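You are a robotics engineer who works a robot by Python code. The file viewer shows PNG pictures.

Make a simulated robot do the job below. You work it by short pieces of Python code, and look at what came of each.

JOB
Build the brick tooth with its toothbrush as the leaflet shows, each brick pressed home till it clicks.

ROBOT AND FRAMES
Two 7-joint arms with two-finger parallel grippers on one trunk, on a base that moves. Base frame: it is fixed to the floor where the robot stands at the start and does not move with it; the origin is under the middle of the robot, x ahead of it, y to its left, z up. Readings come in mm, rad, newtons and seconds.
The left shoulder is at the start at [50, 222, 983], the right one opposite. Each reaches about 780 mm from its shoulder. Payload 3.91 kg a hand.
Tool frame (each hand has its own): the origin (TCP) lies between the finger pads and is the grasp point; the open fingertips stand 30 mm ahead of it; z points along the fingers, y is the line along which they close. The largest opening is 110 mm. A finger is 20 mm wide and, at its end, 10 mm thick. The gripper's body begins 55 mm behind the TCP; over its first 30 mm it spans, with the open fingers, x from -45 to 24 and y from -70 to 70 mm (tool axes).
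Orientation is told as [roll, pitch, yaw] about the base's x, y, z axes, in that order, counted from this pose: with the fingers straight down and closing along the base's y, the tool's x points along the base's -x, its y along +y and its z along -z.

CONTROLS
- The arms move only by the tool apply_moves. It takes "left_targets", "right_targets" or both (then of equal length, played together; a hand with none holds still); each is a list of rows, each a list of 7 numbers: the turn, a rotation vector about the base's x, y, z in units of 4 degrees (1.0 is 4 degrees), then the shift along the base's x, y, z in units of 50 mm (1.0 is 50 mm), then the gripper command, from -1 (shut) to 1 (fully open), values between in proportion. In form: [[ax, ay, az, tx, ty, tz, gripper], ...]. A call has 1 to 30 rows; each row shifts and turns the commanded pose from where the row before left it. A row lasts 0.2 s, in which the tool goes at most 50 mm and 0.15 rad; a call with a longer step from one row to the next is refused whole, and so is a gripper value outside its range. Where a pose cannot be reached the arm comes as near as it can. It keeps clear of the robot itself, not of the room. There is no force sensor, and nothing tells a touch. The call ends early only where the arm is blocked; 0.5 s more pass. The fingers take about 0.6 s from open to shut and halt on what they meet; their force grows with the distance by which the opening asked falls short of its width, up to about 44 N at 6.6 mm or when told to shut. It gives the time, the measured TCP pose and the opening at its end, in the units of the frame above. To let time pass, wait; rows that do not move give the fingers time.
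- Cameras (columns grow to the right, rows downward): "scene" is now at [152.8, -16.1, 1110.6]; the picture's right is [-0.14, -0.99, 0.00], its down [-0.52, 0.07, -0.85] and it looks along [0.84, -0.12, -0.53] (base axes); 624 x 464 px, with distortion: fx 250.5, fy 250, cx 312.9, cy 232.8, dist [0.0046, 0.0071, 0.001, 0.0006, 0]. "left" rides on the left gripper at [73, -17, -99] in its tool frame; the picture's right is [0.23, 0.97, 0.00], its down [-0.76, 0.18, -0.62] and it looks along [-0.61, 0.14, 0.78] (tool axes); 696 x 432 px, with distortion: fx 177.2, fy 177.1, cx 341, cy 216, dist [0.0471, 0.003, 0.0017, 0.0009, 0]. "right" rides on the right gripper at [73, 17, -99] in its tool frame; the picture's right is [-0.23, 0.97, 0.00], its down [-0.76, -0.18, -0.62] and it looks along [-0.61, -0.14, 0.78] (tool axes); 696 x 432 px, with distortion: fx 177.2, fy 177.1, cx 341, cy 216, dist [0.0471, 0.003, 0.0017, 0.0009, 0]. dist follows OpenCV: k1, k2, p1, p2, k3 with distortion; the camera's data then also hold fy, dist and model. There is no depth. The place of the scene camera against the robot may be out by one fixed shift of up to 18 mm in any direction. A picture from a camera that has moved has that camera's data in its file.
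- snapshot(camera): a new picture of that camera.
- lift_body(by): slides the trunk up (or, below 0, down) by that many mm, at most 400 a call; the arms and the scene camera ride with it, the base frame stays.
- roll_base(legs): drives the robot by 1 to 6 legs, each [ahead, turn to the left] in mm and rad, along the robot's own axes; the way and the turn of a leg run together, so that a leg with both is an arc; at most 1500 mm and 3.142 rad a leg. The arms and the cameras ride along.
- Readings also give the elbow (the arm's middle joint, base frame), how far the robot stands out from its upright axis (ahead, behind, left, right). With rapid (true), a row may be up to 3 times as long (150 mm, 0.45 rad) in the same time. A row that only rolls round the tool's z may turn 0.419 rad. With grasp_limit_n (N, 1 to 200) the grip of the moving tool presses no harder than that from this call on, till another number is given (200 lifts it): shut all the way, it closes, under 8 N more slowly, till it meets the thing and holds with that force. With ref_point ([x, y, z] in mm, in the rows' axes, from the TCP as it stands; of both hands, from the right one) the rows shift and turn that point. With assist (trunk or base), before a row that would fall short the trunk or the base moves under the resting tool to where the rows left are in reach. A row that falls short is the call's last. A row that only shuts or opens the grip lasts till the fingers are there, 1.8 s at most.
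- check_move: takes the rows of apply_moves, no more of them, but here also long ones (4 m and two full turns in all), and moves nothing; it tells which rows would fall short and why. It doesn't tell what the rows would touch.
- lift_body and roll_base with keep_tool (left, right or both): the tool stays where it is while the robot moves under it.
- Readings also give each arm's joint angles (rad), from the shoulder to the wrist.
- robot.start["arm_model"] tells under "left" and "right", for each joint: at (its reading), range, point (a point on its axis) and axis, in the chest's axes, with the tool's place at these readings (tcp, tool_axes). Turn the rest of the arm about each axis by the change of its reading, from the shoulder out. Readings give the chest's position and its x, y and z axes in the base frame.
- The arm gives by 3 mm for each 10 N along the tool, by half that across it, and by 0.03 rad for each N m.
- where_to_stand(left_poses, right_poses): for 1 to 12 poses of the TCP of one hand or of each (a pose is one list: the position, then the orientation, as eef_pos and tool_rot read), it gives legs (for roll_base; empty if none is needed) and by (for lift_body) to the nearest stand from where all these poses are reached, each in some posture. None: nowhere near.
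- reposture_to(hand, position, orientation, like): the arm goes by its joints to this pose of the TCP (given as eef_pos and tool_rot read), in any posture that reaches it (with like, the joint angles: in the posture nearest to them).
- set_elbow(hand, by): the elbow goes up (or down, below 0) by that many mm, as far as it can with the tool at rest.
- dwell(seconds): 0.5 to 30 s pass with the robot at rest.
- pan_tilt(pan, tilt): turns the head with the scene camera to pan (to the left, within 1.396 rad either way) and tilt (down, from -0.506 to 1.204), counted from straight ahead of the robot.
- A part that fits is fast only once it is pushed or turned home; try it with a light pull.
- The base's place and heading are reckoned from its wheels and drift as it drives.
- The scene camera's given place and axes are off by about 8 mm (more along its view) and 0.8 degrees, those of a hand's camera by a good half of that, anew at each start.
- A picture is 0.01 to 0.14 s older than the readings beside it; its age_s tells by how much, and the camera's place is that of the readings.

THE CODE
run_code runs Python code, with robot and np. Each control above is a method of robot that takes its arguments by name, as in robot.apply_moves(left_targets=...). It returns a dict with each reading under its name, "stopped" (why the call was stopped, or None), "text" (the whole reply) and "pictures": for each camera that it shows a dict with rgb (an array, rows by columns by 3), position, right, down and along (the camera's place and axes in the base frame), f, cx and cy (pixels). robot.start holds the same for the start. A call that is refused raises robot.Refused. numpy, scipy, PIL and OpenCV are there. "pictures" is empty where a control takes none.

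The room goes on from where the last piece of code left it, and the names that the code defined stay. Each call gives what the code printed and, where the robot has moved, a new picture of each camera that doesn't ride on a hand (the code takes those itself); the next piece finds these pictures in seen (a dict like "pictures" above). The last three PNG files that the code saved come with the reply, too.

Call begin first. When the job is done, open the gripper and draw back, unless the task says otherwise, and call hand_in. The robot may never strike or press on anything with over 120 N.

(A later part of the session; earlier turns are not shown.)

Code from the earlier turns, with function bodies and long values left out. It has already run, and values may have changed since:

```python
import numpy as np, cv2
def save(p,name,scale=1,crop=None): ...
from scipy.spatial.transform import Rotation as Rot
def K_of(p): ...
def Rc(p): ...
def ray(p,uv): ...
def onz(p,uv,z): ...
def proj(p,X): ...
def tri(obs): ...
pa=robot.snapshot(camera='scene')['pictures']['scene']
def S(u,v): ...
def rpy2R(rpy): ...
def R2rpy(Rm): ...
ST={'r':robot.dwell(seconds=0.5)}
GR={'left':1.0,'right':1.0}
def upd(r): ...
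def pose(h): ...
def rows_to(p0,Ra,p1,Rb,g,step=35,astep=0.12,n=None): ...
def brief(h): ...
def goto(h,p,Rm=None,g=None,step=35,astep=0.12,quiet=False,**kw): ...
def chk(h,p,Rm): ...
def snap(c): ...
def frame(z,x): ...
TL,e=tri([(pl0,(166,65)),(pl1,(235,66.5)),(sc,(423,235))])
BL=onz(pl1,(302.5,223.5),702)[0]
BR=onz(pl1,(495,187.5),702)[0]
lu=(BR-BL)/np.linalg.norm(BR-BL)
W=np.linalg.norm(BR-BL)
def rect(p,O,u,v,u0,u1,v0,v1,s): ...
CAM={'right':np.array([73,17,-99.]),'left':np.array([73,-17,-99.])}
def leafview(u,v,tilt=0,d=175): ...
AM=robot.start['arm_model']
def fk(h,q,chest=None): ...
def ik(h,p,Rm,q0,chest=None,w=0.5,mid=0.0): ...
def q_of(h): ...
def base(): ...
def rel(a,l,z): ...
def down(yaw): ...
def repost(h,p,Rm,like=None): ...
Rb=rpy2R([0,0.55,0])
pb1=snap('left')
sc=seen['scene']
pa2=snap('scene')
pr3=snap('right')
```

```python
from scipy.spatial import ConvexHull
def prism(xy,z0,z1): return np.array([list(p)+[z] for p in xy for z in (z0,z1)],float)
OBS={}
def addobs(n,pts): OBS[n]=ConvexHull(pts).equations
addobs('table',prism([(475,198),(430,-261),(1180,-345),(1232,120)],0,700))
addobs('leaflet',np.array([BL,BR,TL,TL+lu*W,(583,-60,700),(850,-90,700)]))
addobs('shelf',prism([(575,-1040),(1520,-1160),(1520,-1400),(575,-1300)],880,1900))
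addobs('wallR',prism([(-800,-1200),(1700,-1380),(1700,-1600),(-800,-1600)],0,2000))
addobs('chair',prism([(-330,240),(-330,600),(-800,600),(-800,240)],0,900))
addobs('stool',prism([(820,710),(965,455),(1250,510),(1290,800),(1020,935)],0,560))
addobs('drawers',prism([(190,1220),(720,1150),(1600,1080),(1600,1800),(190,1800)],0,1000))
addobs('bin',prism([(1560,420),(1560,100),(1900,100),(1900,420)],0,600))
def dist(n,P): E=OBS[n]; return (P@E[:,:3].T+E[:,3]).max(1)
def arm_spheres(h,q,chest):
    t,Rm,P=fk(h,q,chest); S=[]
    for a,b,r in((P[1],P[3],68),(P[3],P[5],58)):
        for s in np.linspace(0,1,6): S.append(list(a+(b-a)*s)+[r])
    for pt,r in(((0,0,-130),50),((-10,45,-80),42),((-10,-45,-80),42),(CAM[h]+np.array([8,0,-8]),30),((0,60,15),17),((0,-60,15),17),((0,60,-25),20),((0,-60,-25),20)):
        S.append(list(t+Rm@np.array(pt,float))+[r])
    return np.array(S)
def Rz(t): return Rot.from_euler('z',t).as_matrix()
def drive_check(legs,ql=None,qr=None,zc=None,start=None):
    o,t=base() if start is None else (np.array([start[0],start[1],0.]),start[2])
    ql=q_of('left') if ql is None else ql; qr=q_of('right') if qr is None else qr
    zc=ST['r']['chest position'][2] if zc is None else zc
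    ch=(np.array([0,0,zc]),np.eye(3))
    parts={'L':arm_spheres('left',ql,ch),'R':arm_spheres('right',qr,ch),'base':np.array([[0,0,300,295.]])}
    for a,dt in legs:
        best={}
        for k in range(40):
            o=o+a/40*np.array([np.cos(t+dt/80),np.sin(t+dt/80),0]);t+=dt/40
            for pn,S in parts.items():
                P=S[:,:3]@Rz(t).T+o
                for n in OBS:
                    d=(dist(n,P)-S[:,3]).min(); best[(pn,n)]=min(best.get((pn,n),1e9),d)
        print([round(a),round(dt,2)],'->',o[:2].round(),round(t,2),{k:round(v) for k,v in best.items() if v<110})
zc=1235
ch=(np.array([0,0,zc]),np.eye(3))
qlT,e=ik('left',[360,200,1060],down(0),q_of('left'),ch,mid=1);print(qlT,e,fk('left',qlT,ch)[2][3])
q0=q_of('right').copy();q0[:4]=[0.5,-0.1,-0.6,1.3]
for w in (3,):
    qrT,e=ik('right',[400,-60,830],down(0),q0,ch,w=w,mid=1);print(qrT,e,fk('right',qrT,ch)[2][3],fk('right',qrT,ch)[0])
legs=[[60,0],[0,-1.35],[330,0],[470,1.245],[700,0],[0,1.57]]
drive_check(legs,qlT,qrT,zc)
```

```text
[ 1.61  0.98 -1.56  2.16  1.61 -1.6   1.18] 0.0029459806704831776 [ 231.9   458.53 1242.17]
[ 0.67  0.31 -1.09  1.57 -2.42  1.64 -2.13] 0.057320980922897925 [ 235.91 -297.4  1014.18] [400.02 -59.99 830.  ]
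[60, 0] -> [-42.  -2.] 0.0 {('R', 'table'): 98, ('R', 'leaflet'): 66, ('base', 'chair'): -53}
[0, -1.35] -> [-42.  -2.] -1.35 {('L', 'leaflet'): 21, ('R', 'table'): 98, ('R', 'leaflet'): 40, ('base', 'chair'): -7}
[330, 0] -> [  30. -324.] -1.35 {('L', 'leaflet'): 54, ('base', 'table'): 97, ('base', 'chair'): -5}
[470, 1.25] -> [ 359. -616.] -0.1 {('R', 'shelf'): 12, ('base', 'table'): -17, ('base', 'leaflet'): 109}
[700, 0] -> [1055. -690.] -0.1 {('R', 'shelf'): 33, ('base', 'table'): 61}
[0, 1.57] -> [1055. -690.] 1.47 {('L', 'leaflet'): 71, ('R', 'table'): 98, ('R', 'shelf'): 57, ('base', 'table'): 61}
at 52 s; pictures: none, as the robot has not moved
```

```python
from scipy.spatial import cKDTree
TREES={};OPTS={}
def addobs(n,pts):
    pts=np.array(pts,float);hull=ConvexHull(pts);OBS[n]=hull.equations;OPTS[n]=pts;S=[]
    for tr in hull.simplices:
        a,b,c=pts[tr];m=int(max(np.linalg.norm(a-b),np.linalg.norm(a-c),np.linalg.norm(b-c))/15)+1
        i,j=np.meshgrid(np.arange(m+1),np.arange(m+1));k=i+j<=m
        S.append(a+np.outer(i[k]/m,b-a)+np.outer(j[k]/m,c-a))
    TREES[n]=cKDTree(np.vstack(S))
def dist(n,P):
    E=OBS[n];d=(P@E[:,:3].T+E[:,3]).max(1);m=(d>0)&(d<450)
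    if m.any(): d[m]=TREES[n].query(P[m])[0]
    return d
addobs('table',prism([(475,198),(430,-261),(1180,-345),(1232,120)],0,700))
addobs('leaflet',np.array([BL,BR,TL,TL+lu*W,(583,-60,700),(850,-90,700)]))
addobs('shelf',prism([(575,-1040),(1520,-1160),(1520,-1400),(575,-1300)],880,1900))
addobs('wallR',prism([(-800,-1200),(1700,-1380),(1700,-1600),(-800,-1600)],0,2000))
addobs('chair',prism([(-330,240),(-330,600),(-800,600),(-800,240)],0,900))
addobs('stool',prism([(820,710),(965,455),(1250,510),(1290,800),(1020,935)],0,560))
addobs('drawers',prism([(190,1220),(720,1150),(1600,1080),(1600,1800),(190,1800)],0,1000))
addobs('bin',prism([(1560,420),(1560,100),(1900,100),(1900,420)],0,600))
q0=qrT.copy();q0[:4]=[0.6,0.0,-1.0,1.4]
qrT,e=ik('right',[380,10,830],down(0),q0,ch,w=3,mid=1);print(qrT,e,fk('right',qrT,ch)[2][3],fk('right',qrT,ch)[0])
legs=[[40,0],[0,-1.4],[370,0],[440,1.295],[720,0],[0,1.57]]
drive_check(legs,qlT,qrT,zc)
```

```text
[ 0.64  0.12 -1.11  1.49 -2.52  1.69 -2.06] 0.015620846140832898 [ 235.48 -239.24 1002.01] [380.01  10.   830.  ]
[40, 0] -> [-62.  -2.] 0.0 {('base', 'chair'): 38}
[0, -1.4] -> [-62.  -2.] -1.4 {('base', 'chair'): 66}
[370, 0] -> [   1. -366.] -1.4 {('base', 'chair'): 73}
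[440, 1.29] -> [ 300. -646.] -0.1 {('R', 'shelf'): 79}
[720, 0] -> [1016. -722.] -0.1 {('R', 'shelf'): 56, ('base', 'table'): 98}
[0, 1.57] -> [1016. -722.] 1.47 {('R', 'table'): 98, ('R', 'shelf'): 79, ('base', 'table'): 98}
at 52 s; pictures: none, as the robot has not moved
```

```python
upd(robot.lift_body(by=155)); print(ST['r']['chest position'])
def repost_q(h,q):
    t,Rm,_=fk(h,q); return repost(h,t,Rm,q)
repost_q('left',qlT); repost_q('right',qrT)
print(ST['r']['stands out'],ST['r']['chest position'])
drive_check(legs)
upd(robot.roll_base(legs=legs[:3])); print(ST['r']['stopped'],ST['r']['robot x, y, heading'])
robot.pan_tilt(pan=0.7,tilt=0.6)
```

```text
[-101.0, 0.1, 1228.4]
left pos [258.2, 201.3, 1054.6] rot [-0.001, -0.003, 0.003] w 109.9 stopped None t 55.5
q [ 1.55  0.98 -1.51  2.16  1.59 -1.61  1.18] elbow [131.0, 460.4, 1231.1]
right pos [277.7, 10.5, 827.1] rot [-0.001, 0.0, 0.008] w 110.2 stopped None t 58.1
q [ 0.7   0.14 -1.18  1.5  -2.45  1.66 -2.01] elbow [145.0, -244.1, 1007.7]
[424.0, 293.0, 518.0, 311.0] [-102.1, 0.1, 1229.4]
[40, 0] -> [-62.  -2.] 0.0 {('base', 'chair'): 38}
[0, -1.4] -> [-62.  -2.] -1.4 {('base', 'chair'): 66}
[370, 0] -> [   1. -366.] -1.4 {('base', 'chair'): 73}
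[440, 1.29] -> [ 300. -646.] -0.1 {('R', 'shelf'): 67}
[720, 0] -> [1016. -722.] -0.1 {('R', 'shelf'): 48, ('base', 'table'): 98}
[0, 1.57] -> [1016. -722.] 1.47 {('R', 'table'): 95, ('R', 'shelf'): 72, ('base', 'table'): 98}
None [6.2, -367.9, -1.384]
at 67 s; pictures: scene
```

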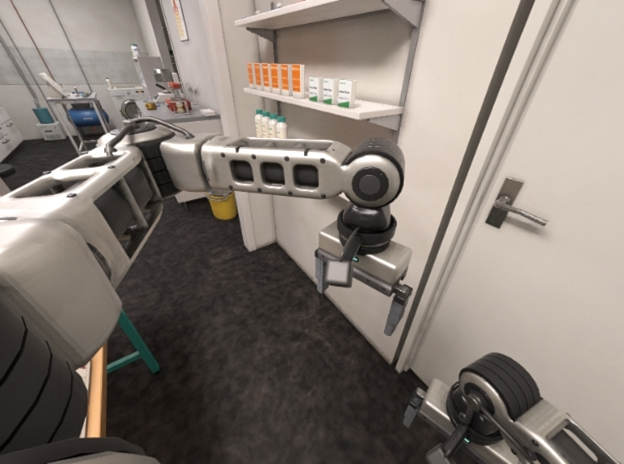

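```python
pc0=seen['scene']
print('leg',onz(pc0,[(156,373)],0),'wall',onz(pc0,[(392,367),(277,243)],0))
upd(robot.roll_base(legs=[[440,1.28]])); print(ST['r']['stopped'],ST['r']['robot x, y, heading'])
robot.pan_tilt(pan=-0.3,tilt=0.5)
pc1=snap('scene');save(pc1,'a.png',2)
```

```text
leg [[1145.7  -266.67    0.  ]] wall [[  379.72 -1246.78     0.  ]
 [ 1707.88 -1371.52     0.  ]]
None [312.5, -640.4, -0.111]
at 72 s; pictures: scene, a.png
```

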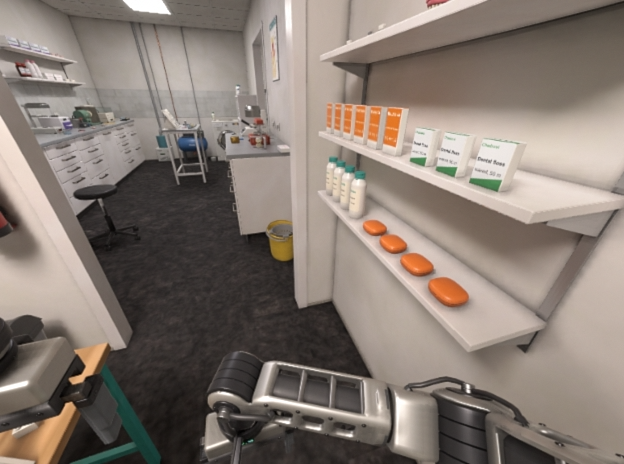

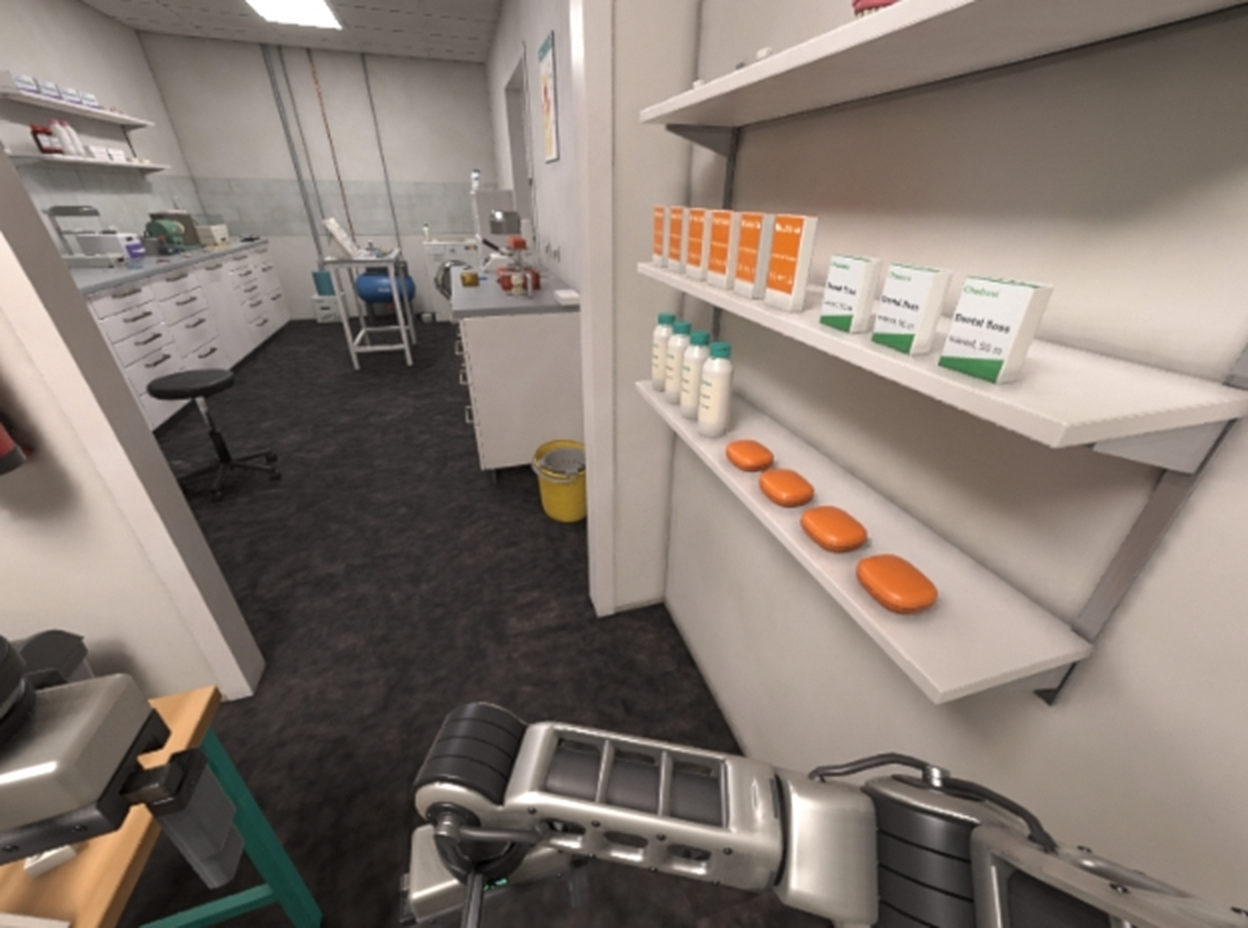

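```python
print(tri([(pa,(512/1.5,187/1.5)),(pc1,(938/2,697/2))]))
print(tri([(pa,(321/1.5,163/1.5)),(pc1,(636/2,383/2))]))
print(onz(pc1,[(938/2,697/2),(636/2,383/2),(1090/2,648/2)],960), onz(pc1,[(219/2,688/2)],700))
drive_check([[720,0],[0,1.58]])
```

```text
(array([  613.12, -1084.5 ,   952.47]), [array([-2.8,  0.2]), array([7.1, 3.2])])
(array([ 1501.45, -1177.24,   962.3 ]), [array([-0., -0.]), array([0., 0.])])
[[  619.71 -1071.41   960.  ]
 [ 1508.06 -1180.09   960.  ]
 [  599.24 -1260.73   960.  ]] [[1175.49 -331.79  700.  ]]
[720, 0] -> [1028. -720.] -0.11 {('R', 'shelf'): 53, ('base', 'table'): 95}
[0, 1.58] -> [1028. -720.] 1.47 {('R', 'table'): 94, ('R', 'shelf'): 73, ('base', 'table'): 95}
at 72 s; pictures: none, as the robot has not moved
```

```python
upd(robot.roll_base(legs=[[710,0.01]])); print(ST['r']['stopped'],ST['r']['robot x, y, heading'])
if not ST['r']['stopped']:
    upd(robot.roll_base(legs=[[0,1.57]])); print(ST['r']['stopped'],ST['r']['robot x, y, heading'])
robot.pan_tilt(pan=0.1,tilt=0.95)
pc2=snap('scene');save(pc2,'a.png',2)
```

```text
None [1016.3, -718.8, -0.11]
None [1016.9, -716.0, 1.439]
at 81 s; pictures: scene, a.png
```

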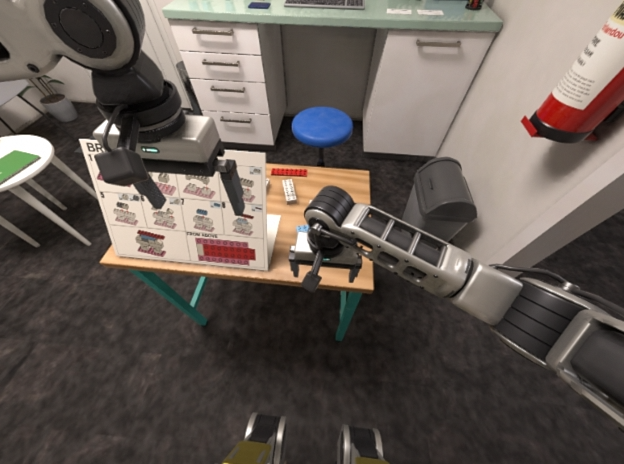

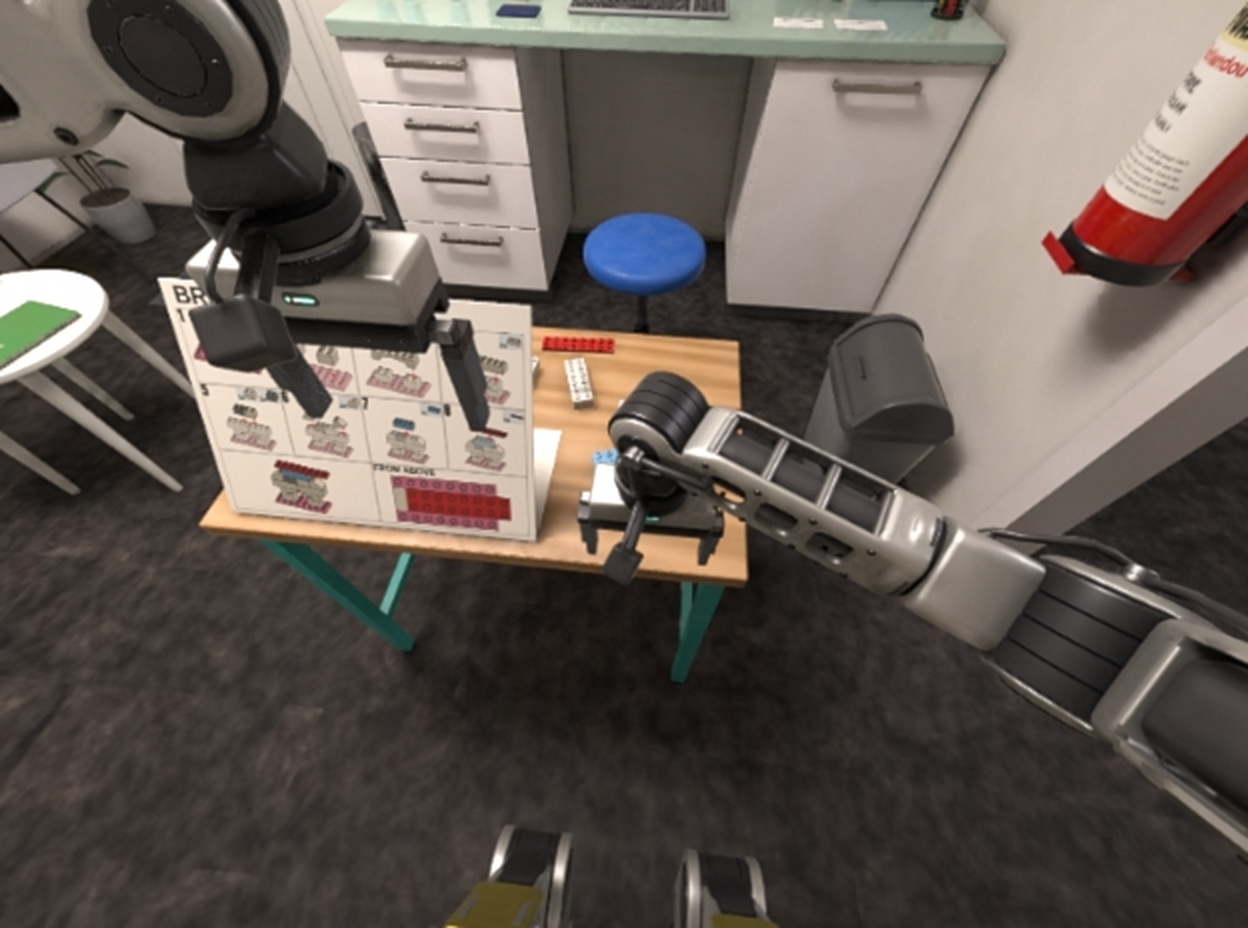

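```python
print('table',onz(pc2,[(200/2,523/2),(747/2,579/2),(739/2,341/2)],700),'leaflet BR',onz(pc2,[(535/2,541/2)],700))
print('round table legs',onz(pc2,[(178/2,488/2),(75/2,492/2),(130/2,416/2)],0))
o,t=base()
goto('right',[1090,-300,900],down(t))
goto('left',[850,-420,1030],down(t))
upd(robot.roll_base(legs=[[55,0.02]])); print(ST['r']['stopped'],ST['r']['robot x, y, heading'])
pc3=snap('scene');save(pc3,'a.png',4,(220,140,420,320))
pr=snap('right');save(pr,'b.png',2)
print(ST['r']['text'])
```

```text
table [[ 445.58 -227.3   700.  ]
 [1192.28 -334.66  700.  ]
 [1257.48  127.31  700.  ]] leaflet BR [[ 912.71 -271.05  700.  ]]
round table legs [[-338.86  311.26    0.  ]
 [-639.49  307.32    0.  ]
 [-643.77  617.6     0.  ]]
right pos [1088.1, -301.9, 896.8] rot [0.002, 0.0, 1.444] w 110.2 stopped None t 83.0
left pos [850.6, -420.6, 1030.3] rot [0.0, -0.003, 1.442] w 109.9 stopped None t 84.1
None [1028.5, -663.8, 1.462]
clock: 85.3
left_eef_pos: [850.2, -368.3, 1029.6]
left_tool_rot: [-0.001, -0.002, 1.46]
left_width: 109.9
left_joint angles: [1.475, 1.133, -1.518, 2.498, 1.518, -1.581, 1.361]
left_elbow: [564.8, -416.4, 1215.7]
right_eef_pos: [1086.4, -244.8, 898.6]
right_tool_rot: [0.002, -0.001, 1.466]
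right_width: 110.2
right_joint angles: [0.874, 0.201, -1.138, 1.536, -2.272, 1.756, -2.032]
right_elbow: [1320.9, -413.2, 1047.2]
trunk travel left (down, up): [-473.0, 10.0]
robot x, y, heading: [1028.5, -663.8, 1.462]
stands out: [468.0, 293.0, 541.0, 330.0]
chest position: [1024.7, -662.2, 1230.6]
chest axes: [[0.1096, 0.994, -0.0006], [-0.994, 0.1096, 0.0], [0.0, 0.0006, 1.0]]
head pan, tilt: [0.099, 0.951]
at 85 s; pictures: scene, a.png, b.png
```

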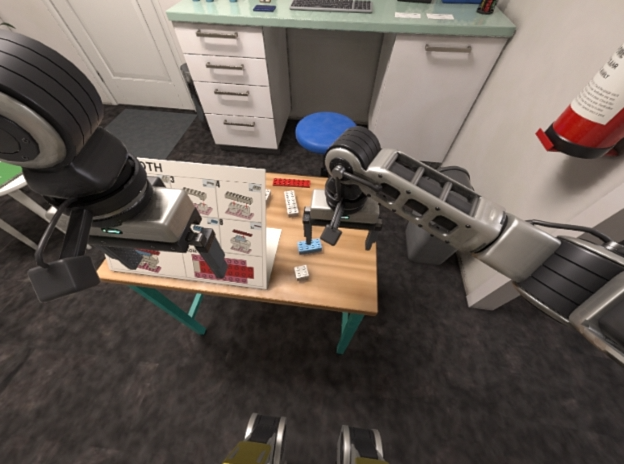

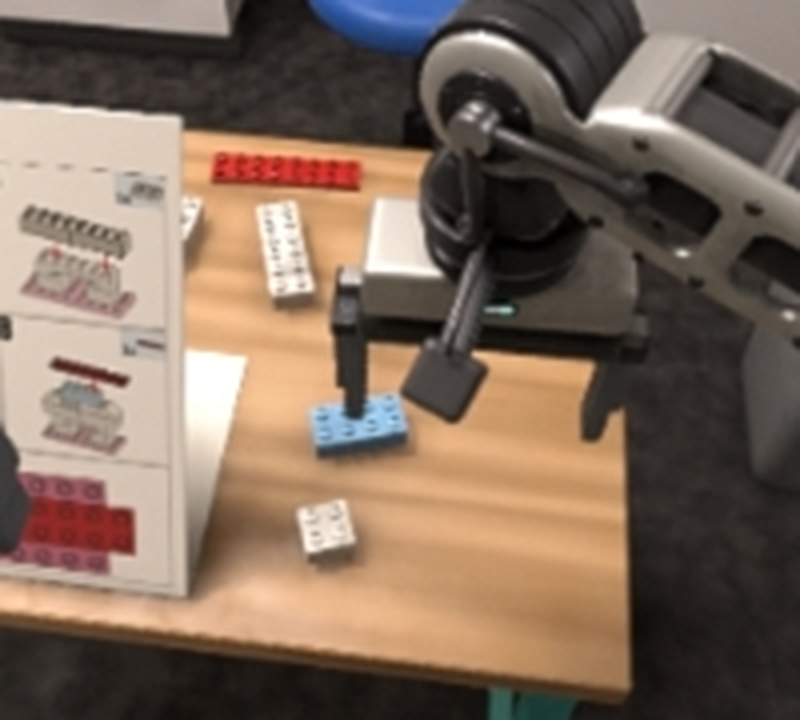

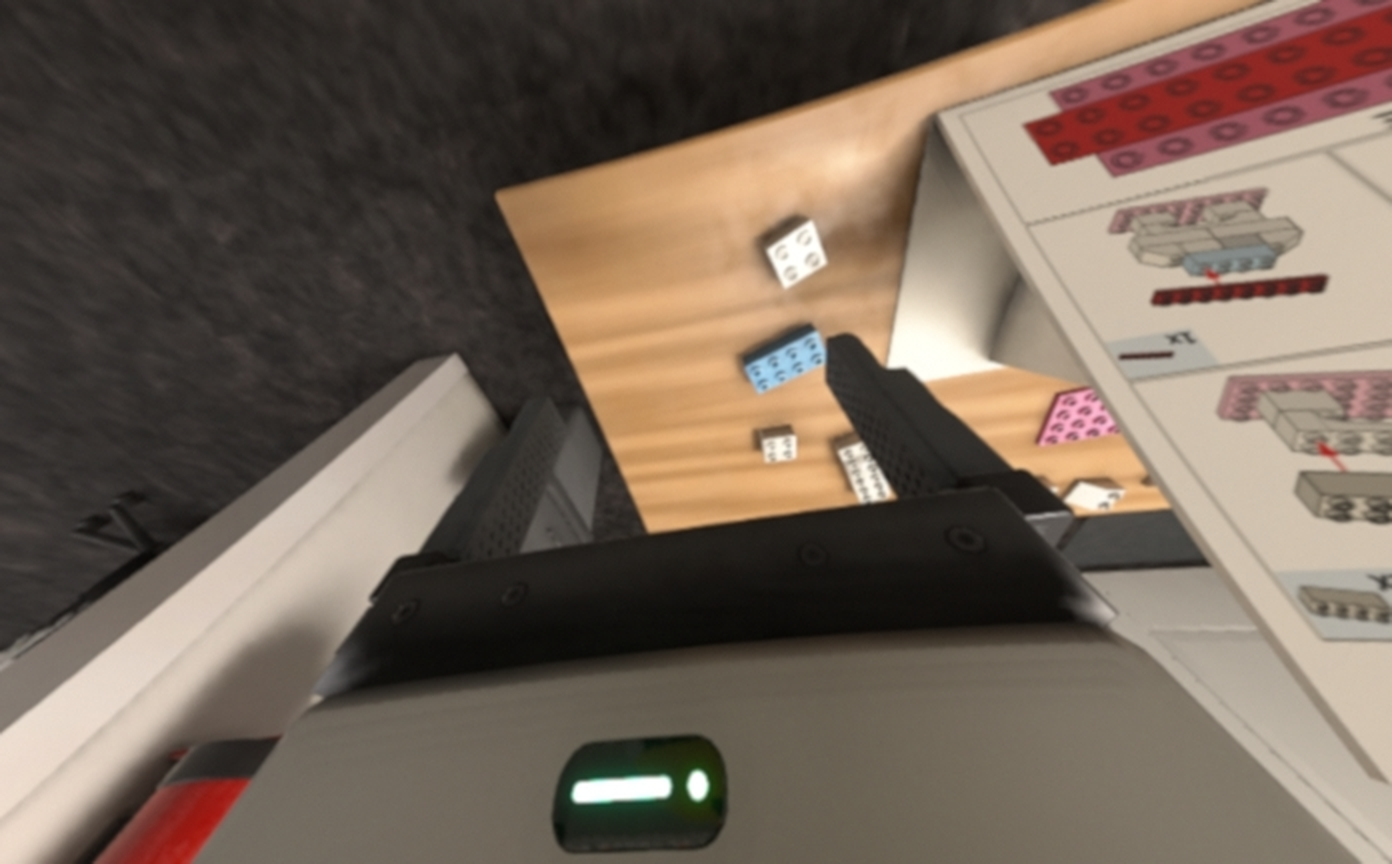

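```python
def topview(p,z,x0,x1,y0,y1,s=5,grid=20):
    im=rect(p,np.array([0,0,z]),np.array([1.,0,0]),np.array([0,1.,0]),x0,x1,y0,y1,s).copy()
    for x in np.arange(np.ceil(x0/grid)*grid,x1,grid):
        c=int((x-x0)*s);cv2.line(im,(c,0),(c,8),(255,255,0),1);cv2.putText(im,str(int(x)),(c-14,20),0,0.38,(0,255,255),1)
    for y in np.arange(np.ceil(y0/grid)*grid,y1,grid):
        c=int((y1-y)*s);cv2.line(im,(0,c),(8,c),(255,255,0),1);cv2.putText(im,str(int(y)),(10,c+4),0,0.38,(0,255,255),1)
    return im
upd(robot.lift_body(by=-130,keep_tool='both')); print(ST['r']['text'])
goto('right',[1060,-215,820],down(1.46))
pA=snap('right')
goto('right',[1060,-160,800],down(1.46))
pB=snap('right')
save(np.hstack([topview(p,719,900,1080,-290,-20,3) for p in (pr,pA,pB)]),'a.png');save(pA,'b.png',2)
```

```text
clock: 87.8
left_eef_pos: [851.7, -368.7, 1031.1]
left_tool_rot: [-0.003, -0.004, 1.462]
left_width: 109.9
left_joint angles: [1.794, 1.073, -1.271, 2.384, 2.012, -1.82, 1.384]
left_elbow: [575.5, -410.9, 1141.0]
right_eef_pos: [1086.2, -246.5, 899.8]
right_tool_rot: [0.0, 0.0, 1.463]
right_width: 110.2
right_joint angles: [1.093, 0.176, -1.023, 1.655, -2.053, 2.014, -1.909]
right_elbow: [1315.6, -376.4, 972.7]
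trunk travel left (down, up): [-343.0, 140.0]
robot x, y, heading: [1028.5, -663.4, 1.462]
stands out: [466.0, 293.0, 537.0, 321.0]
chest position: [1025.8, -662.8, 1100.7]
chest axes: [[0.1096, 0.994, 0.0001], [-0.994, 0.1096, 0.0], [0.0, -0.0001, 1.0]]
head pan, tilt: [0.099, 0.951]
right pos [1060.6, -213.7, 819.7] rot [0.001, 0.0, 1.465] w 110.2 stopped None t 89.4
right pos [1059.7, -160.4, 799.1] rot [0.0, 0.005, 1.453] w 110.2 stopped None t 90.3
at 90 s; pictures: scene, a.png, b.png
```

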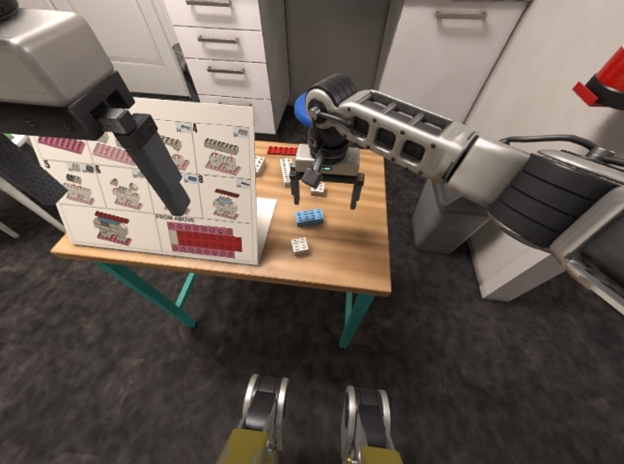

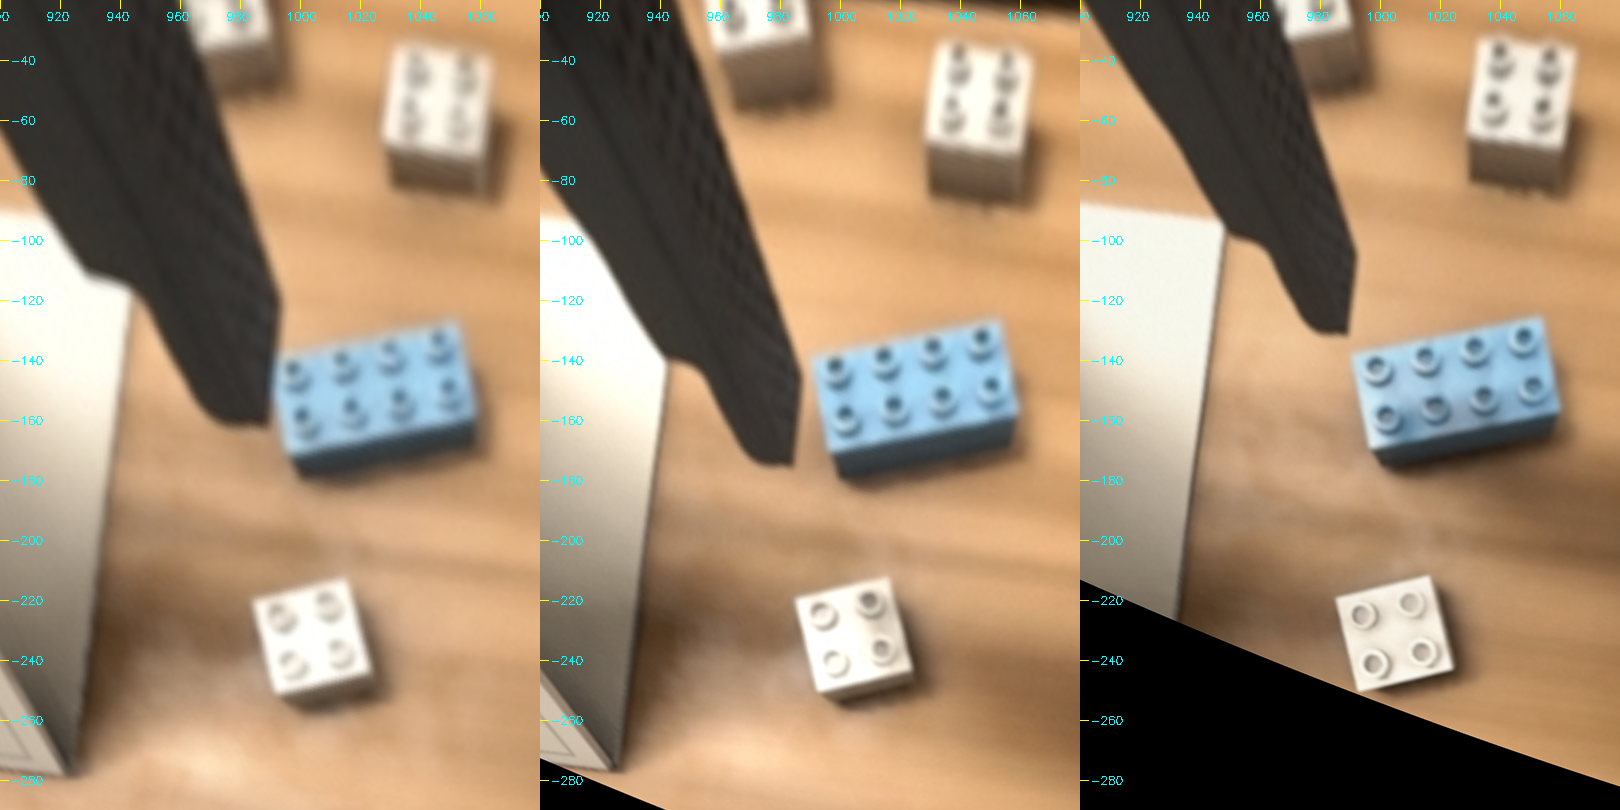

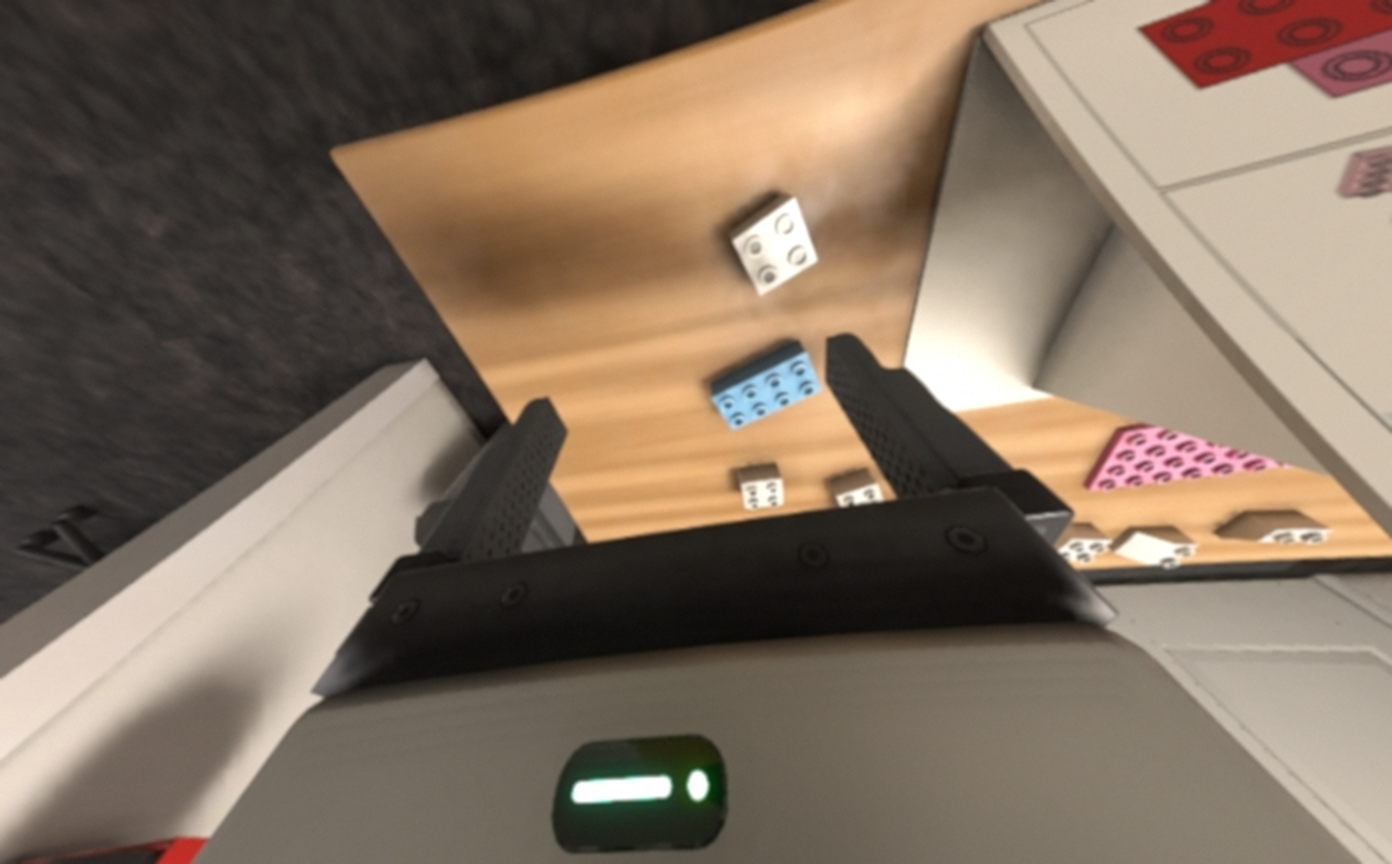

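```python
def setmap(dx,dy):
    d=np.array([dx,dy,0])
    addobs('leaflet',np.array([BL,BR,TL,TL+lu*W,(583,-60,700),(850,-90,700)])+d)
    addobs('table',prism([(475,198),(430,-261),(1180,-345),(1232,120)],0,700)+d)
print(onz(pA,[(982/2,35/2)],702),onz(pA,[(333/2,152/2)],700),BR)
setmap(27,10)
def chest(): return (np.array(ST['r']['chest position']),np.array(ST['r']['chest axes']).T)
def clear(h,q,names=('leaflet',)):
    S=arm_spheres(h,q,chest()); return {n:(round((dist(n,S[:,:3])-S[:,3]).min()),int((dist(n,S[:,:3])-S[:,3]).argmin())) for n in names}
for h,p,yaw in(('left',[1004.5,-231,735],np.pi+0.236),('left',[1004.5,-231,850],np.pi+0.236),('right',[1025.5,-148,735],np.pi+0.19),('right',[1025.5,-148,850],np.pi+0.19)):
    for q7 in(-2.5,2.5):
        q0=q_of(h).copy();q0[6]=q7
        q,e=ik(h,p,down(yaw),q0,mid=1);print(h,p,q,round(e,1),fk(h,q)[2][3],clear(h,q))
```

```text
[[ 914.28 -273.31  702.  ]] [[1189.77 -331.63  700.  ]] [ 895.7  -284.59  702.  ]
left [1004.5, -231, 735] [ 1.63  0.24 -2.28  1.61  1.57 -0.88 -2.98] 9.6 [ 787.27 -290.64 1107.55] {'leaflet': (13, 14)}
left [1004.5, -231, 735] [ 0.88  0.37 -1.22  1.56  0.93 -1.61  2.98] 0.0 [ 744.72 -356.79  925.52] {'leaflet': (16, 14)}
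left [1004.5, -231, 850] [ 1.68  0.42 -1.91  1.77  1.57 -1.26 -2.98] 12.9 [ 737.79 -299.61 1126.48] {'leaflet': (20, 14)}
left [1004.5, -231, 850] [ 0.9   0.3  -0.93  1.72  0.95 -1.99  2.98] 1.6 [ 762.32 -347.22  932.82] {'leaflet': (13, 14)}
right [1025.5, -148, 735] [ 1.73 -0.21 -2.55  1.41 -1.79  0.5  -2.98] 93.0 [1210.41 -342.81 1131.94] {'leaflet': (59, 14)}
right [1025.5, -148, 735] [ 1.19 -0.19 -1.54  0.66 -1.89  1.34  2.15] 0.0 [1205.94 -361.84  995.95] {'leaflet': (29, 11)}
right [1025.5, -148, 850] [ 2.08 -0.23 -2.55  1.63 -1.62  0.42 -2.98] 104.0 [1202.76 -370.77 1228.16] {'leaflet': (52, 14)}
right [1025.5, -148, 850] [ 1.42 -0.09 -1.54  0.92 -1.72  1.52  2.28] 0.0 [1238.45 -341.96 1058.65] {'leaflet': (36, 14)}
at 90 s; pictures: none, as the robot has not moved
```

```python
setmap(19,11)
goto('right',[1190,-190,850],down(1.46))
def gw(w): return float(np.clip(w/55-1,-1,1))
print(chk('left',[1020,-290,900],down(1.807)))
goto('left',[960,-350,960],down(1.6),g=gw(62))
goto('left',[1020,-260,860],down(1.807))
pA=snap('left');print(clear('left',q_of('left')))
goto('left',[1015,-235,800],down(1.807))
pB=snap('left');print(clear('left',q_of('left')),q_of('left'))
save(np.hstack([topview(p,719,900,1080,-290,-100,4) for p in (pA,pB)]),'a.png');save(pB,'b.png',2)
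```

```text
right pos [1190.7, -189.8, 848.2] rot [0.002, -0.005, 1.465] w 110.2 stopped None t 91.7
every row is in reach
left pos [958.0, -349.5, 959.9] rot [0.0, 0.004, 1.597] w 62.1 stopped None t 92.9
left pos [1021.2, -261.7, 861.5] rot [0.002, -0.004, 1.811] w 62.1 stopped None t 95.0
{'leaflet': (64, 16)}
left pos [1016.5, -233.8, 798.6] rot [0.003, -0.001, 1.807] w 62.1 stopped None t 95.9
{'leaflet': (24, 13)} [ 1.39  0.41 -1.7   1.66  1.38 -1.4   1.63]
at 96 s; pictures: scene, a.png, b.png
```

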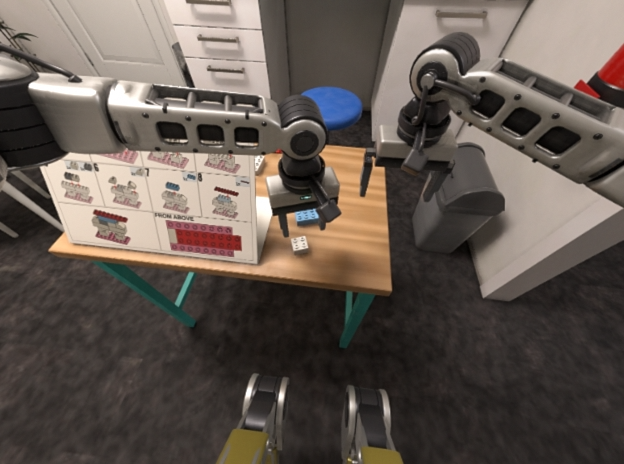

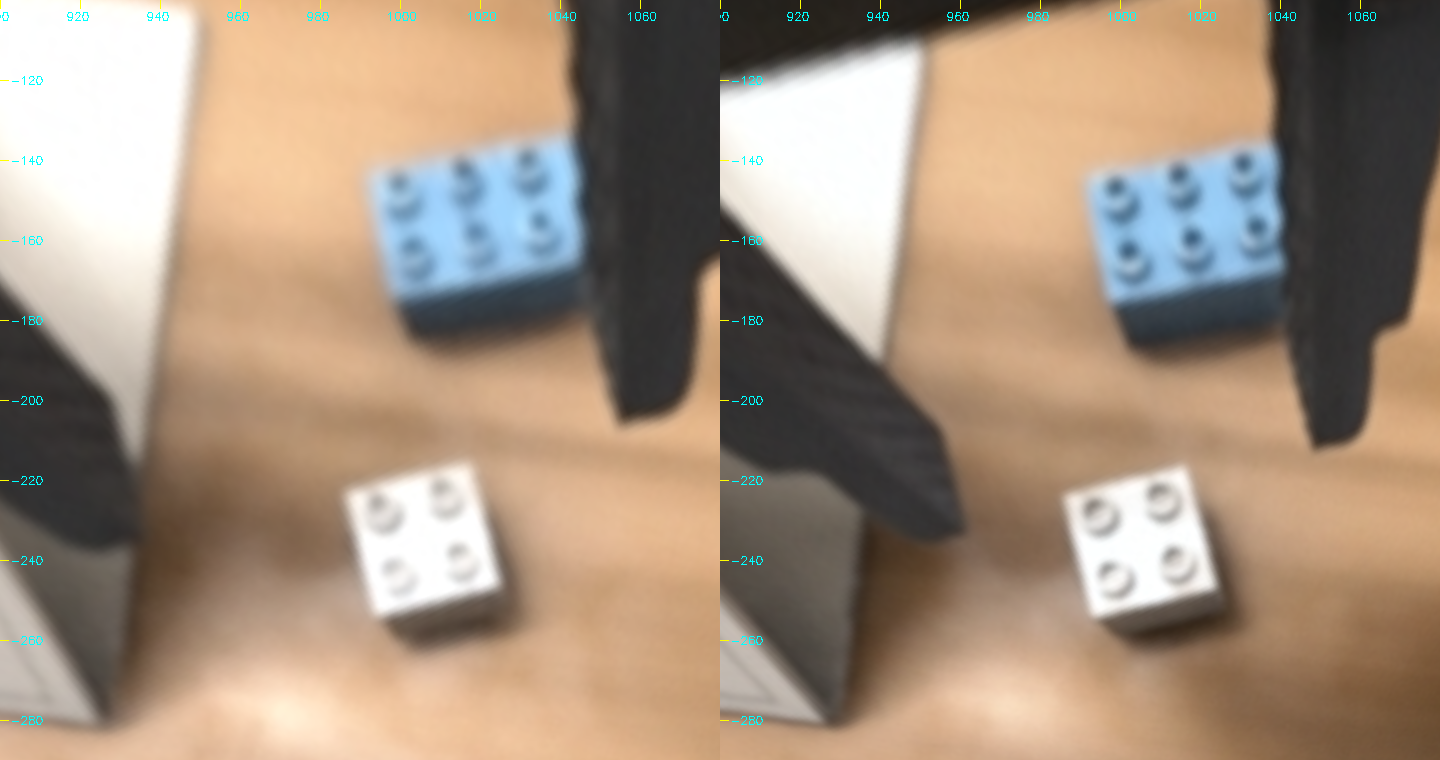

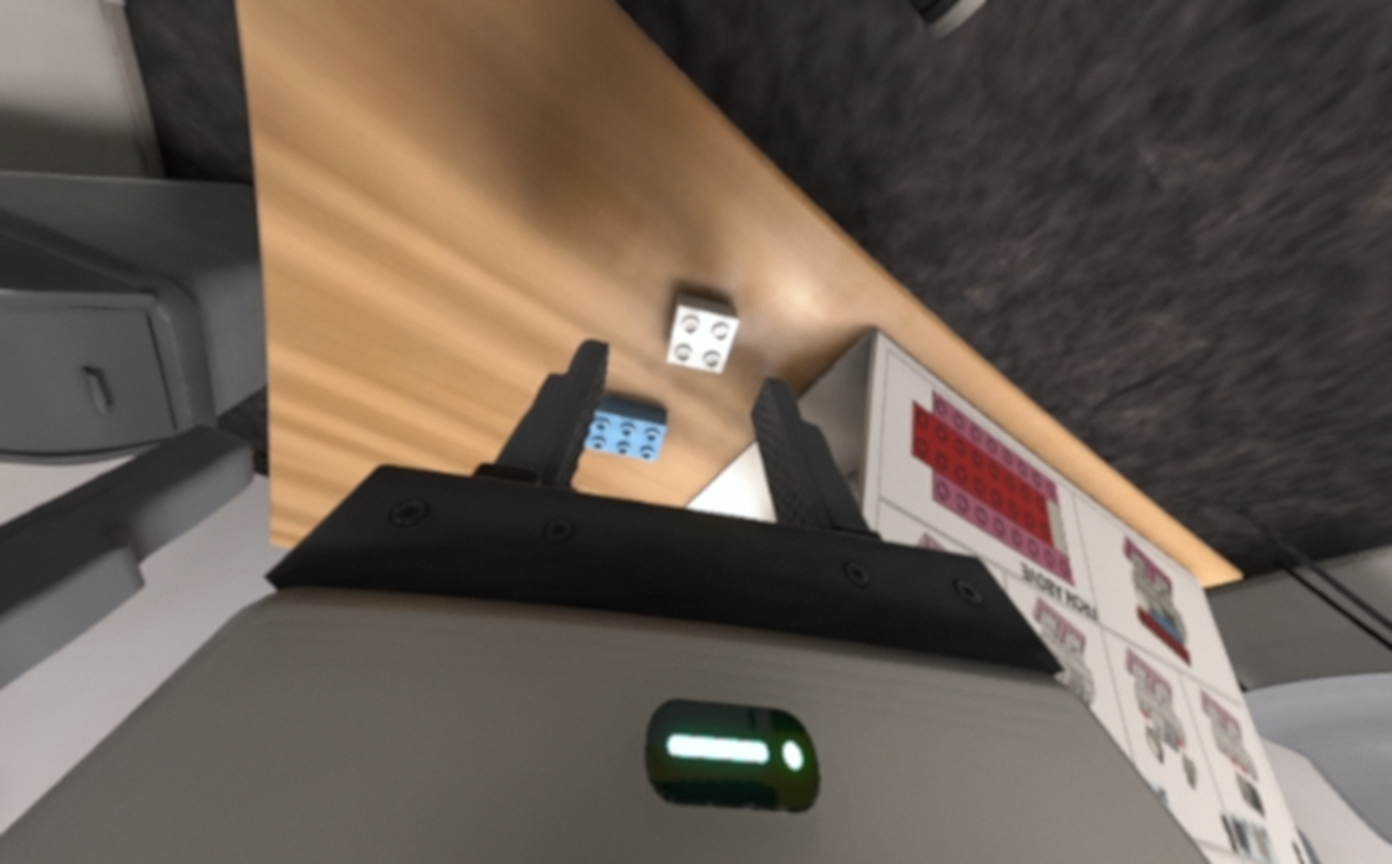

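```python
goto('left',[1005,-233,770],down(1.807),step=20)
goto('left',[1005,-233,745],down(1.807),step=15)
upd(robot.dwell(seconds=0.5));brief('left')
pB=snap('left');save(pB,'b.png',4,(240,100,460,260))
save(snap('scene'),'a.png',6,(230,170,370,280))
```

```text
left pos [1004.3, -234.8, 769.1] rot [-0.006, 0.0, 1.808] w 62.1 stopped None t 96.6
left pos [1005.4, -233.2, 745.8] rot [0.001, -0.002, 1.803] w 62.1 stopped None t 97.4
left pos [1005.1, -233.2, 745.9] rot [0.001, -0.002, 1.803] w 62.1 stopped None t 97.9
at 98 s; pictures: scene, b.png, a.png
```

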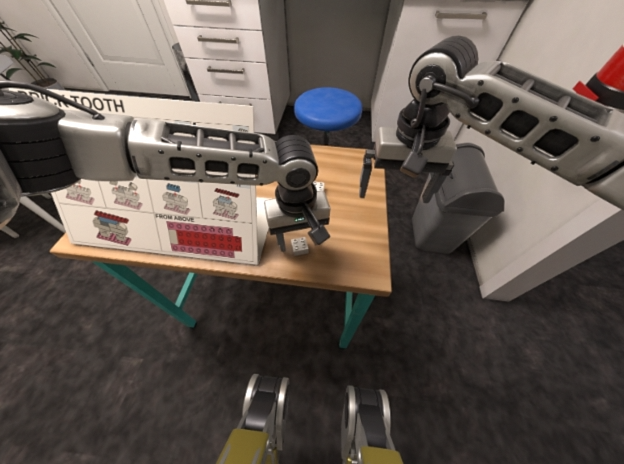

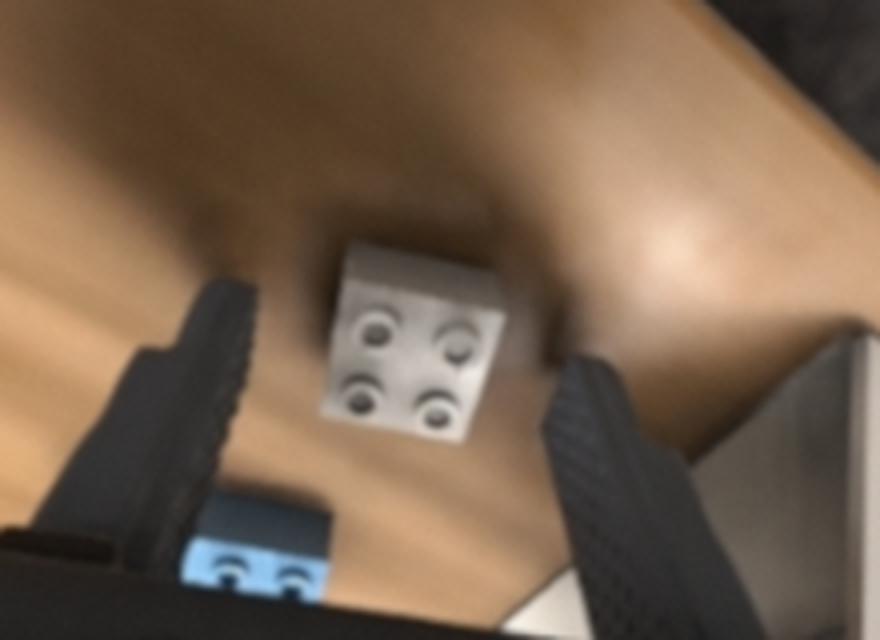

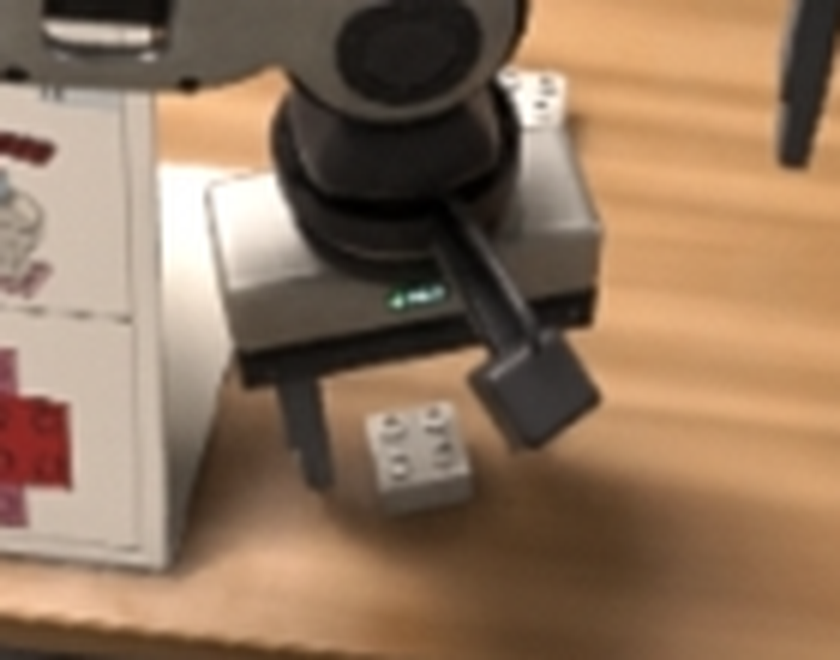

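```python
def grip(h,g,**kw):
    GR[h]=g; r=upd(robot.apply_moves(**{h+'_targets':[[0,0,0,0,0,0,g]]},**kw)); brief(h); return r
def mv(h,d,rv=(0,0,0),n=1,quiet=False,**kw):
    row=list(np.array(rv,float)/n/np.radians(4))+list(np.array(d,float)/n/50)+[GR[h]]
    r=upd(robot.apply_moves(**{h+'_targets':[row]*n},**kw))
    if not quiet: brief(h)
    return r
mv('left',[0,0,-8],n=2)
grip('left',-1,grasp_limit_n=30)
pW1=snap('left')
mv('left',[0,0,30],n=3)
pW2=snap('left')
save(np.hstack([pW1['rgb'][110:250,270:420],pW2['rgb'][110:250,270:420]]),'a.png',5)
goto('left',[1010,-300,850])
goto('left',[900,-380,1030],down(1.46))
```

```text
left pos [1005.0, -233.3, 737.9] rot [0.001, -0.002, 1.803] w 62.1 stopped None t 98.7
left pos [1005.0, -233.3, 737.6] rot [0.001, -0.002, 1.803] w 30.6 stopped None t 100.0
left pos [1005.4, -234.0, 768.9] rot [0.001, -0.002, 1.803] w 30.6 stopped None t 101.0
left pos [1011.5, -299.3, 846.6] rot [0.001, -0.002, 1.803] w 30.6 stopped None t 102.8
left pos [897.9, -379.4, 1031.5] rot [0.001, 0.002, 1.458] w 30.6 stopped None t 104.7
at 105 s; pictures: scene, a.png
```

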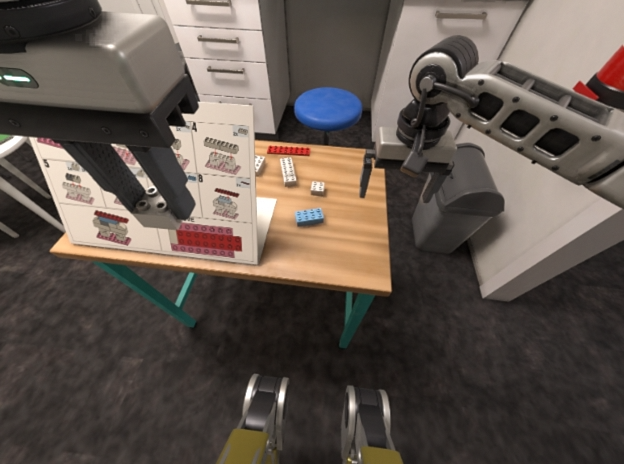

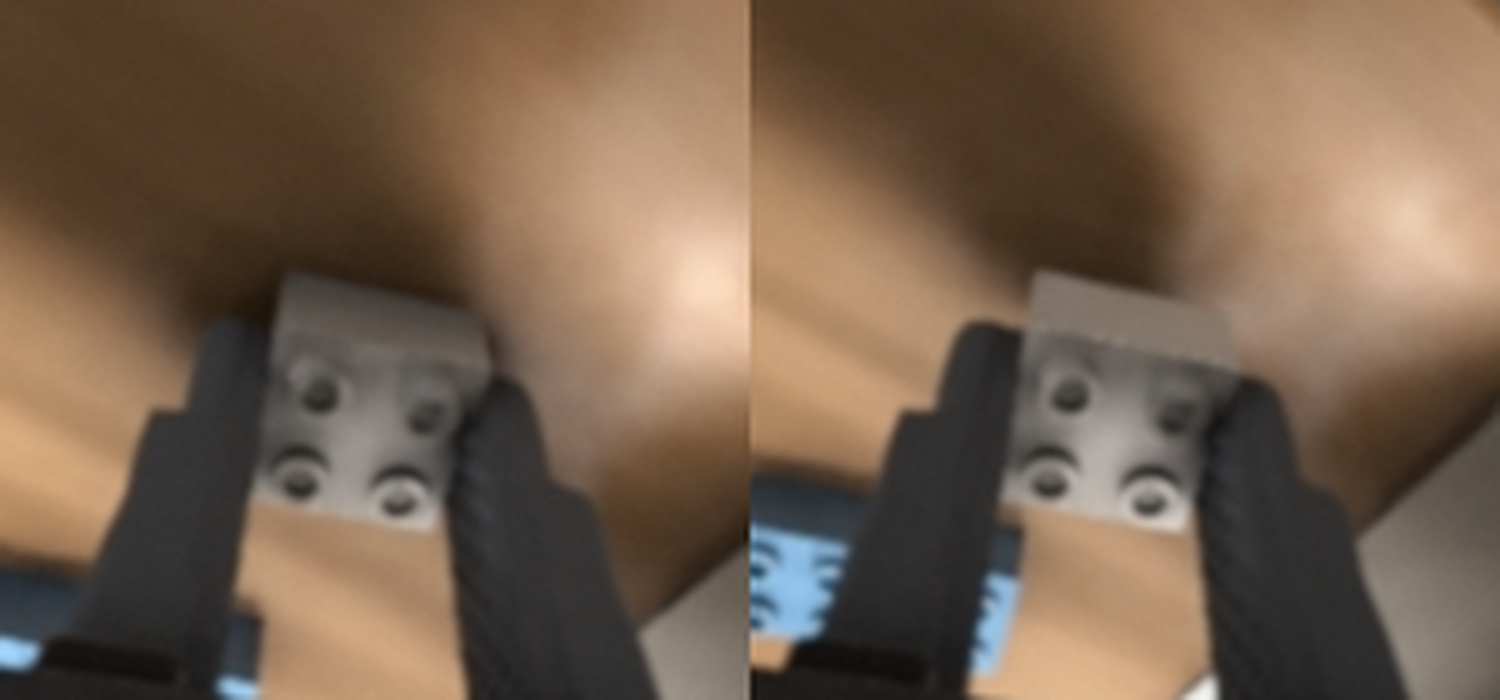

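```python
goto('right',[1060,-160,820],down(1.76),g=gw(92))
goto('right',[1026,-150,775],down(1.76),step=20)
print(clear('right',q_of('right')),q_of('right'))
pB=snap('right');save(topview(pB,719,960,1100,-220,-90,5),'a.png')
goto('right',[1026,-150,746],down(1.76),step=15)
pB=snap('right');save(pB,'b.png',4,(240,100,460,260))
```

```text
right pos [1060.6, -161.6, 821.9] rot [-0.003, 0.002, 1.759] w 91.9 stopped None t 105.9
right pos [1025.8, -149.1, 776.5] rot [-0.002, 0.0, 1.759] w 91.9 stopped None t 106.9
{'leaflet': (21, 13)} [ 1.2  -0.14 -1.38  0.8  -2.    1.49 -2.51]
right pos [1027.4, -149.5, 742.8] rot [0.008, -0.003, 1.754] w 91.9 stopped None t 107.9
at 108 s; pictures: scene, a.png, b.png
```

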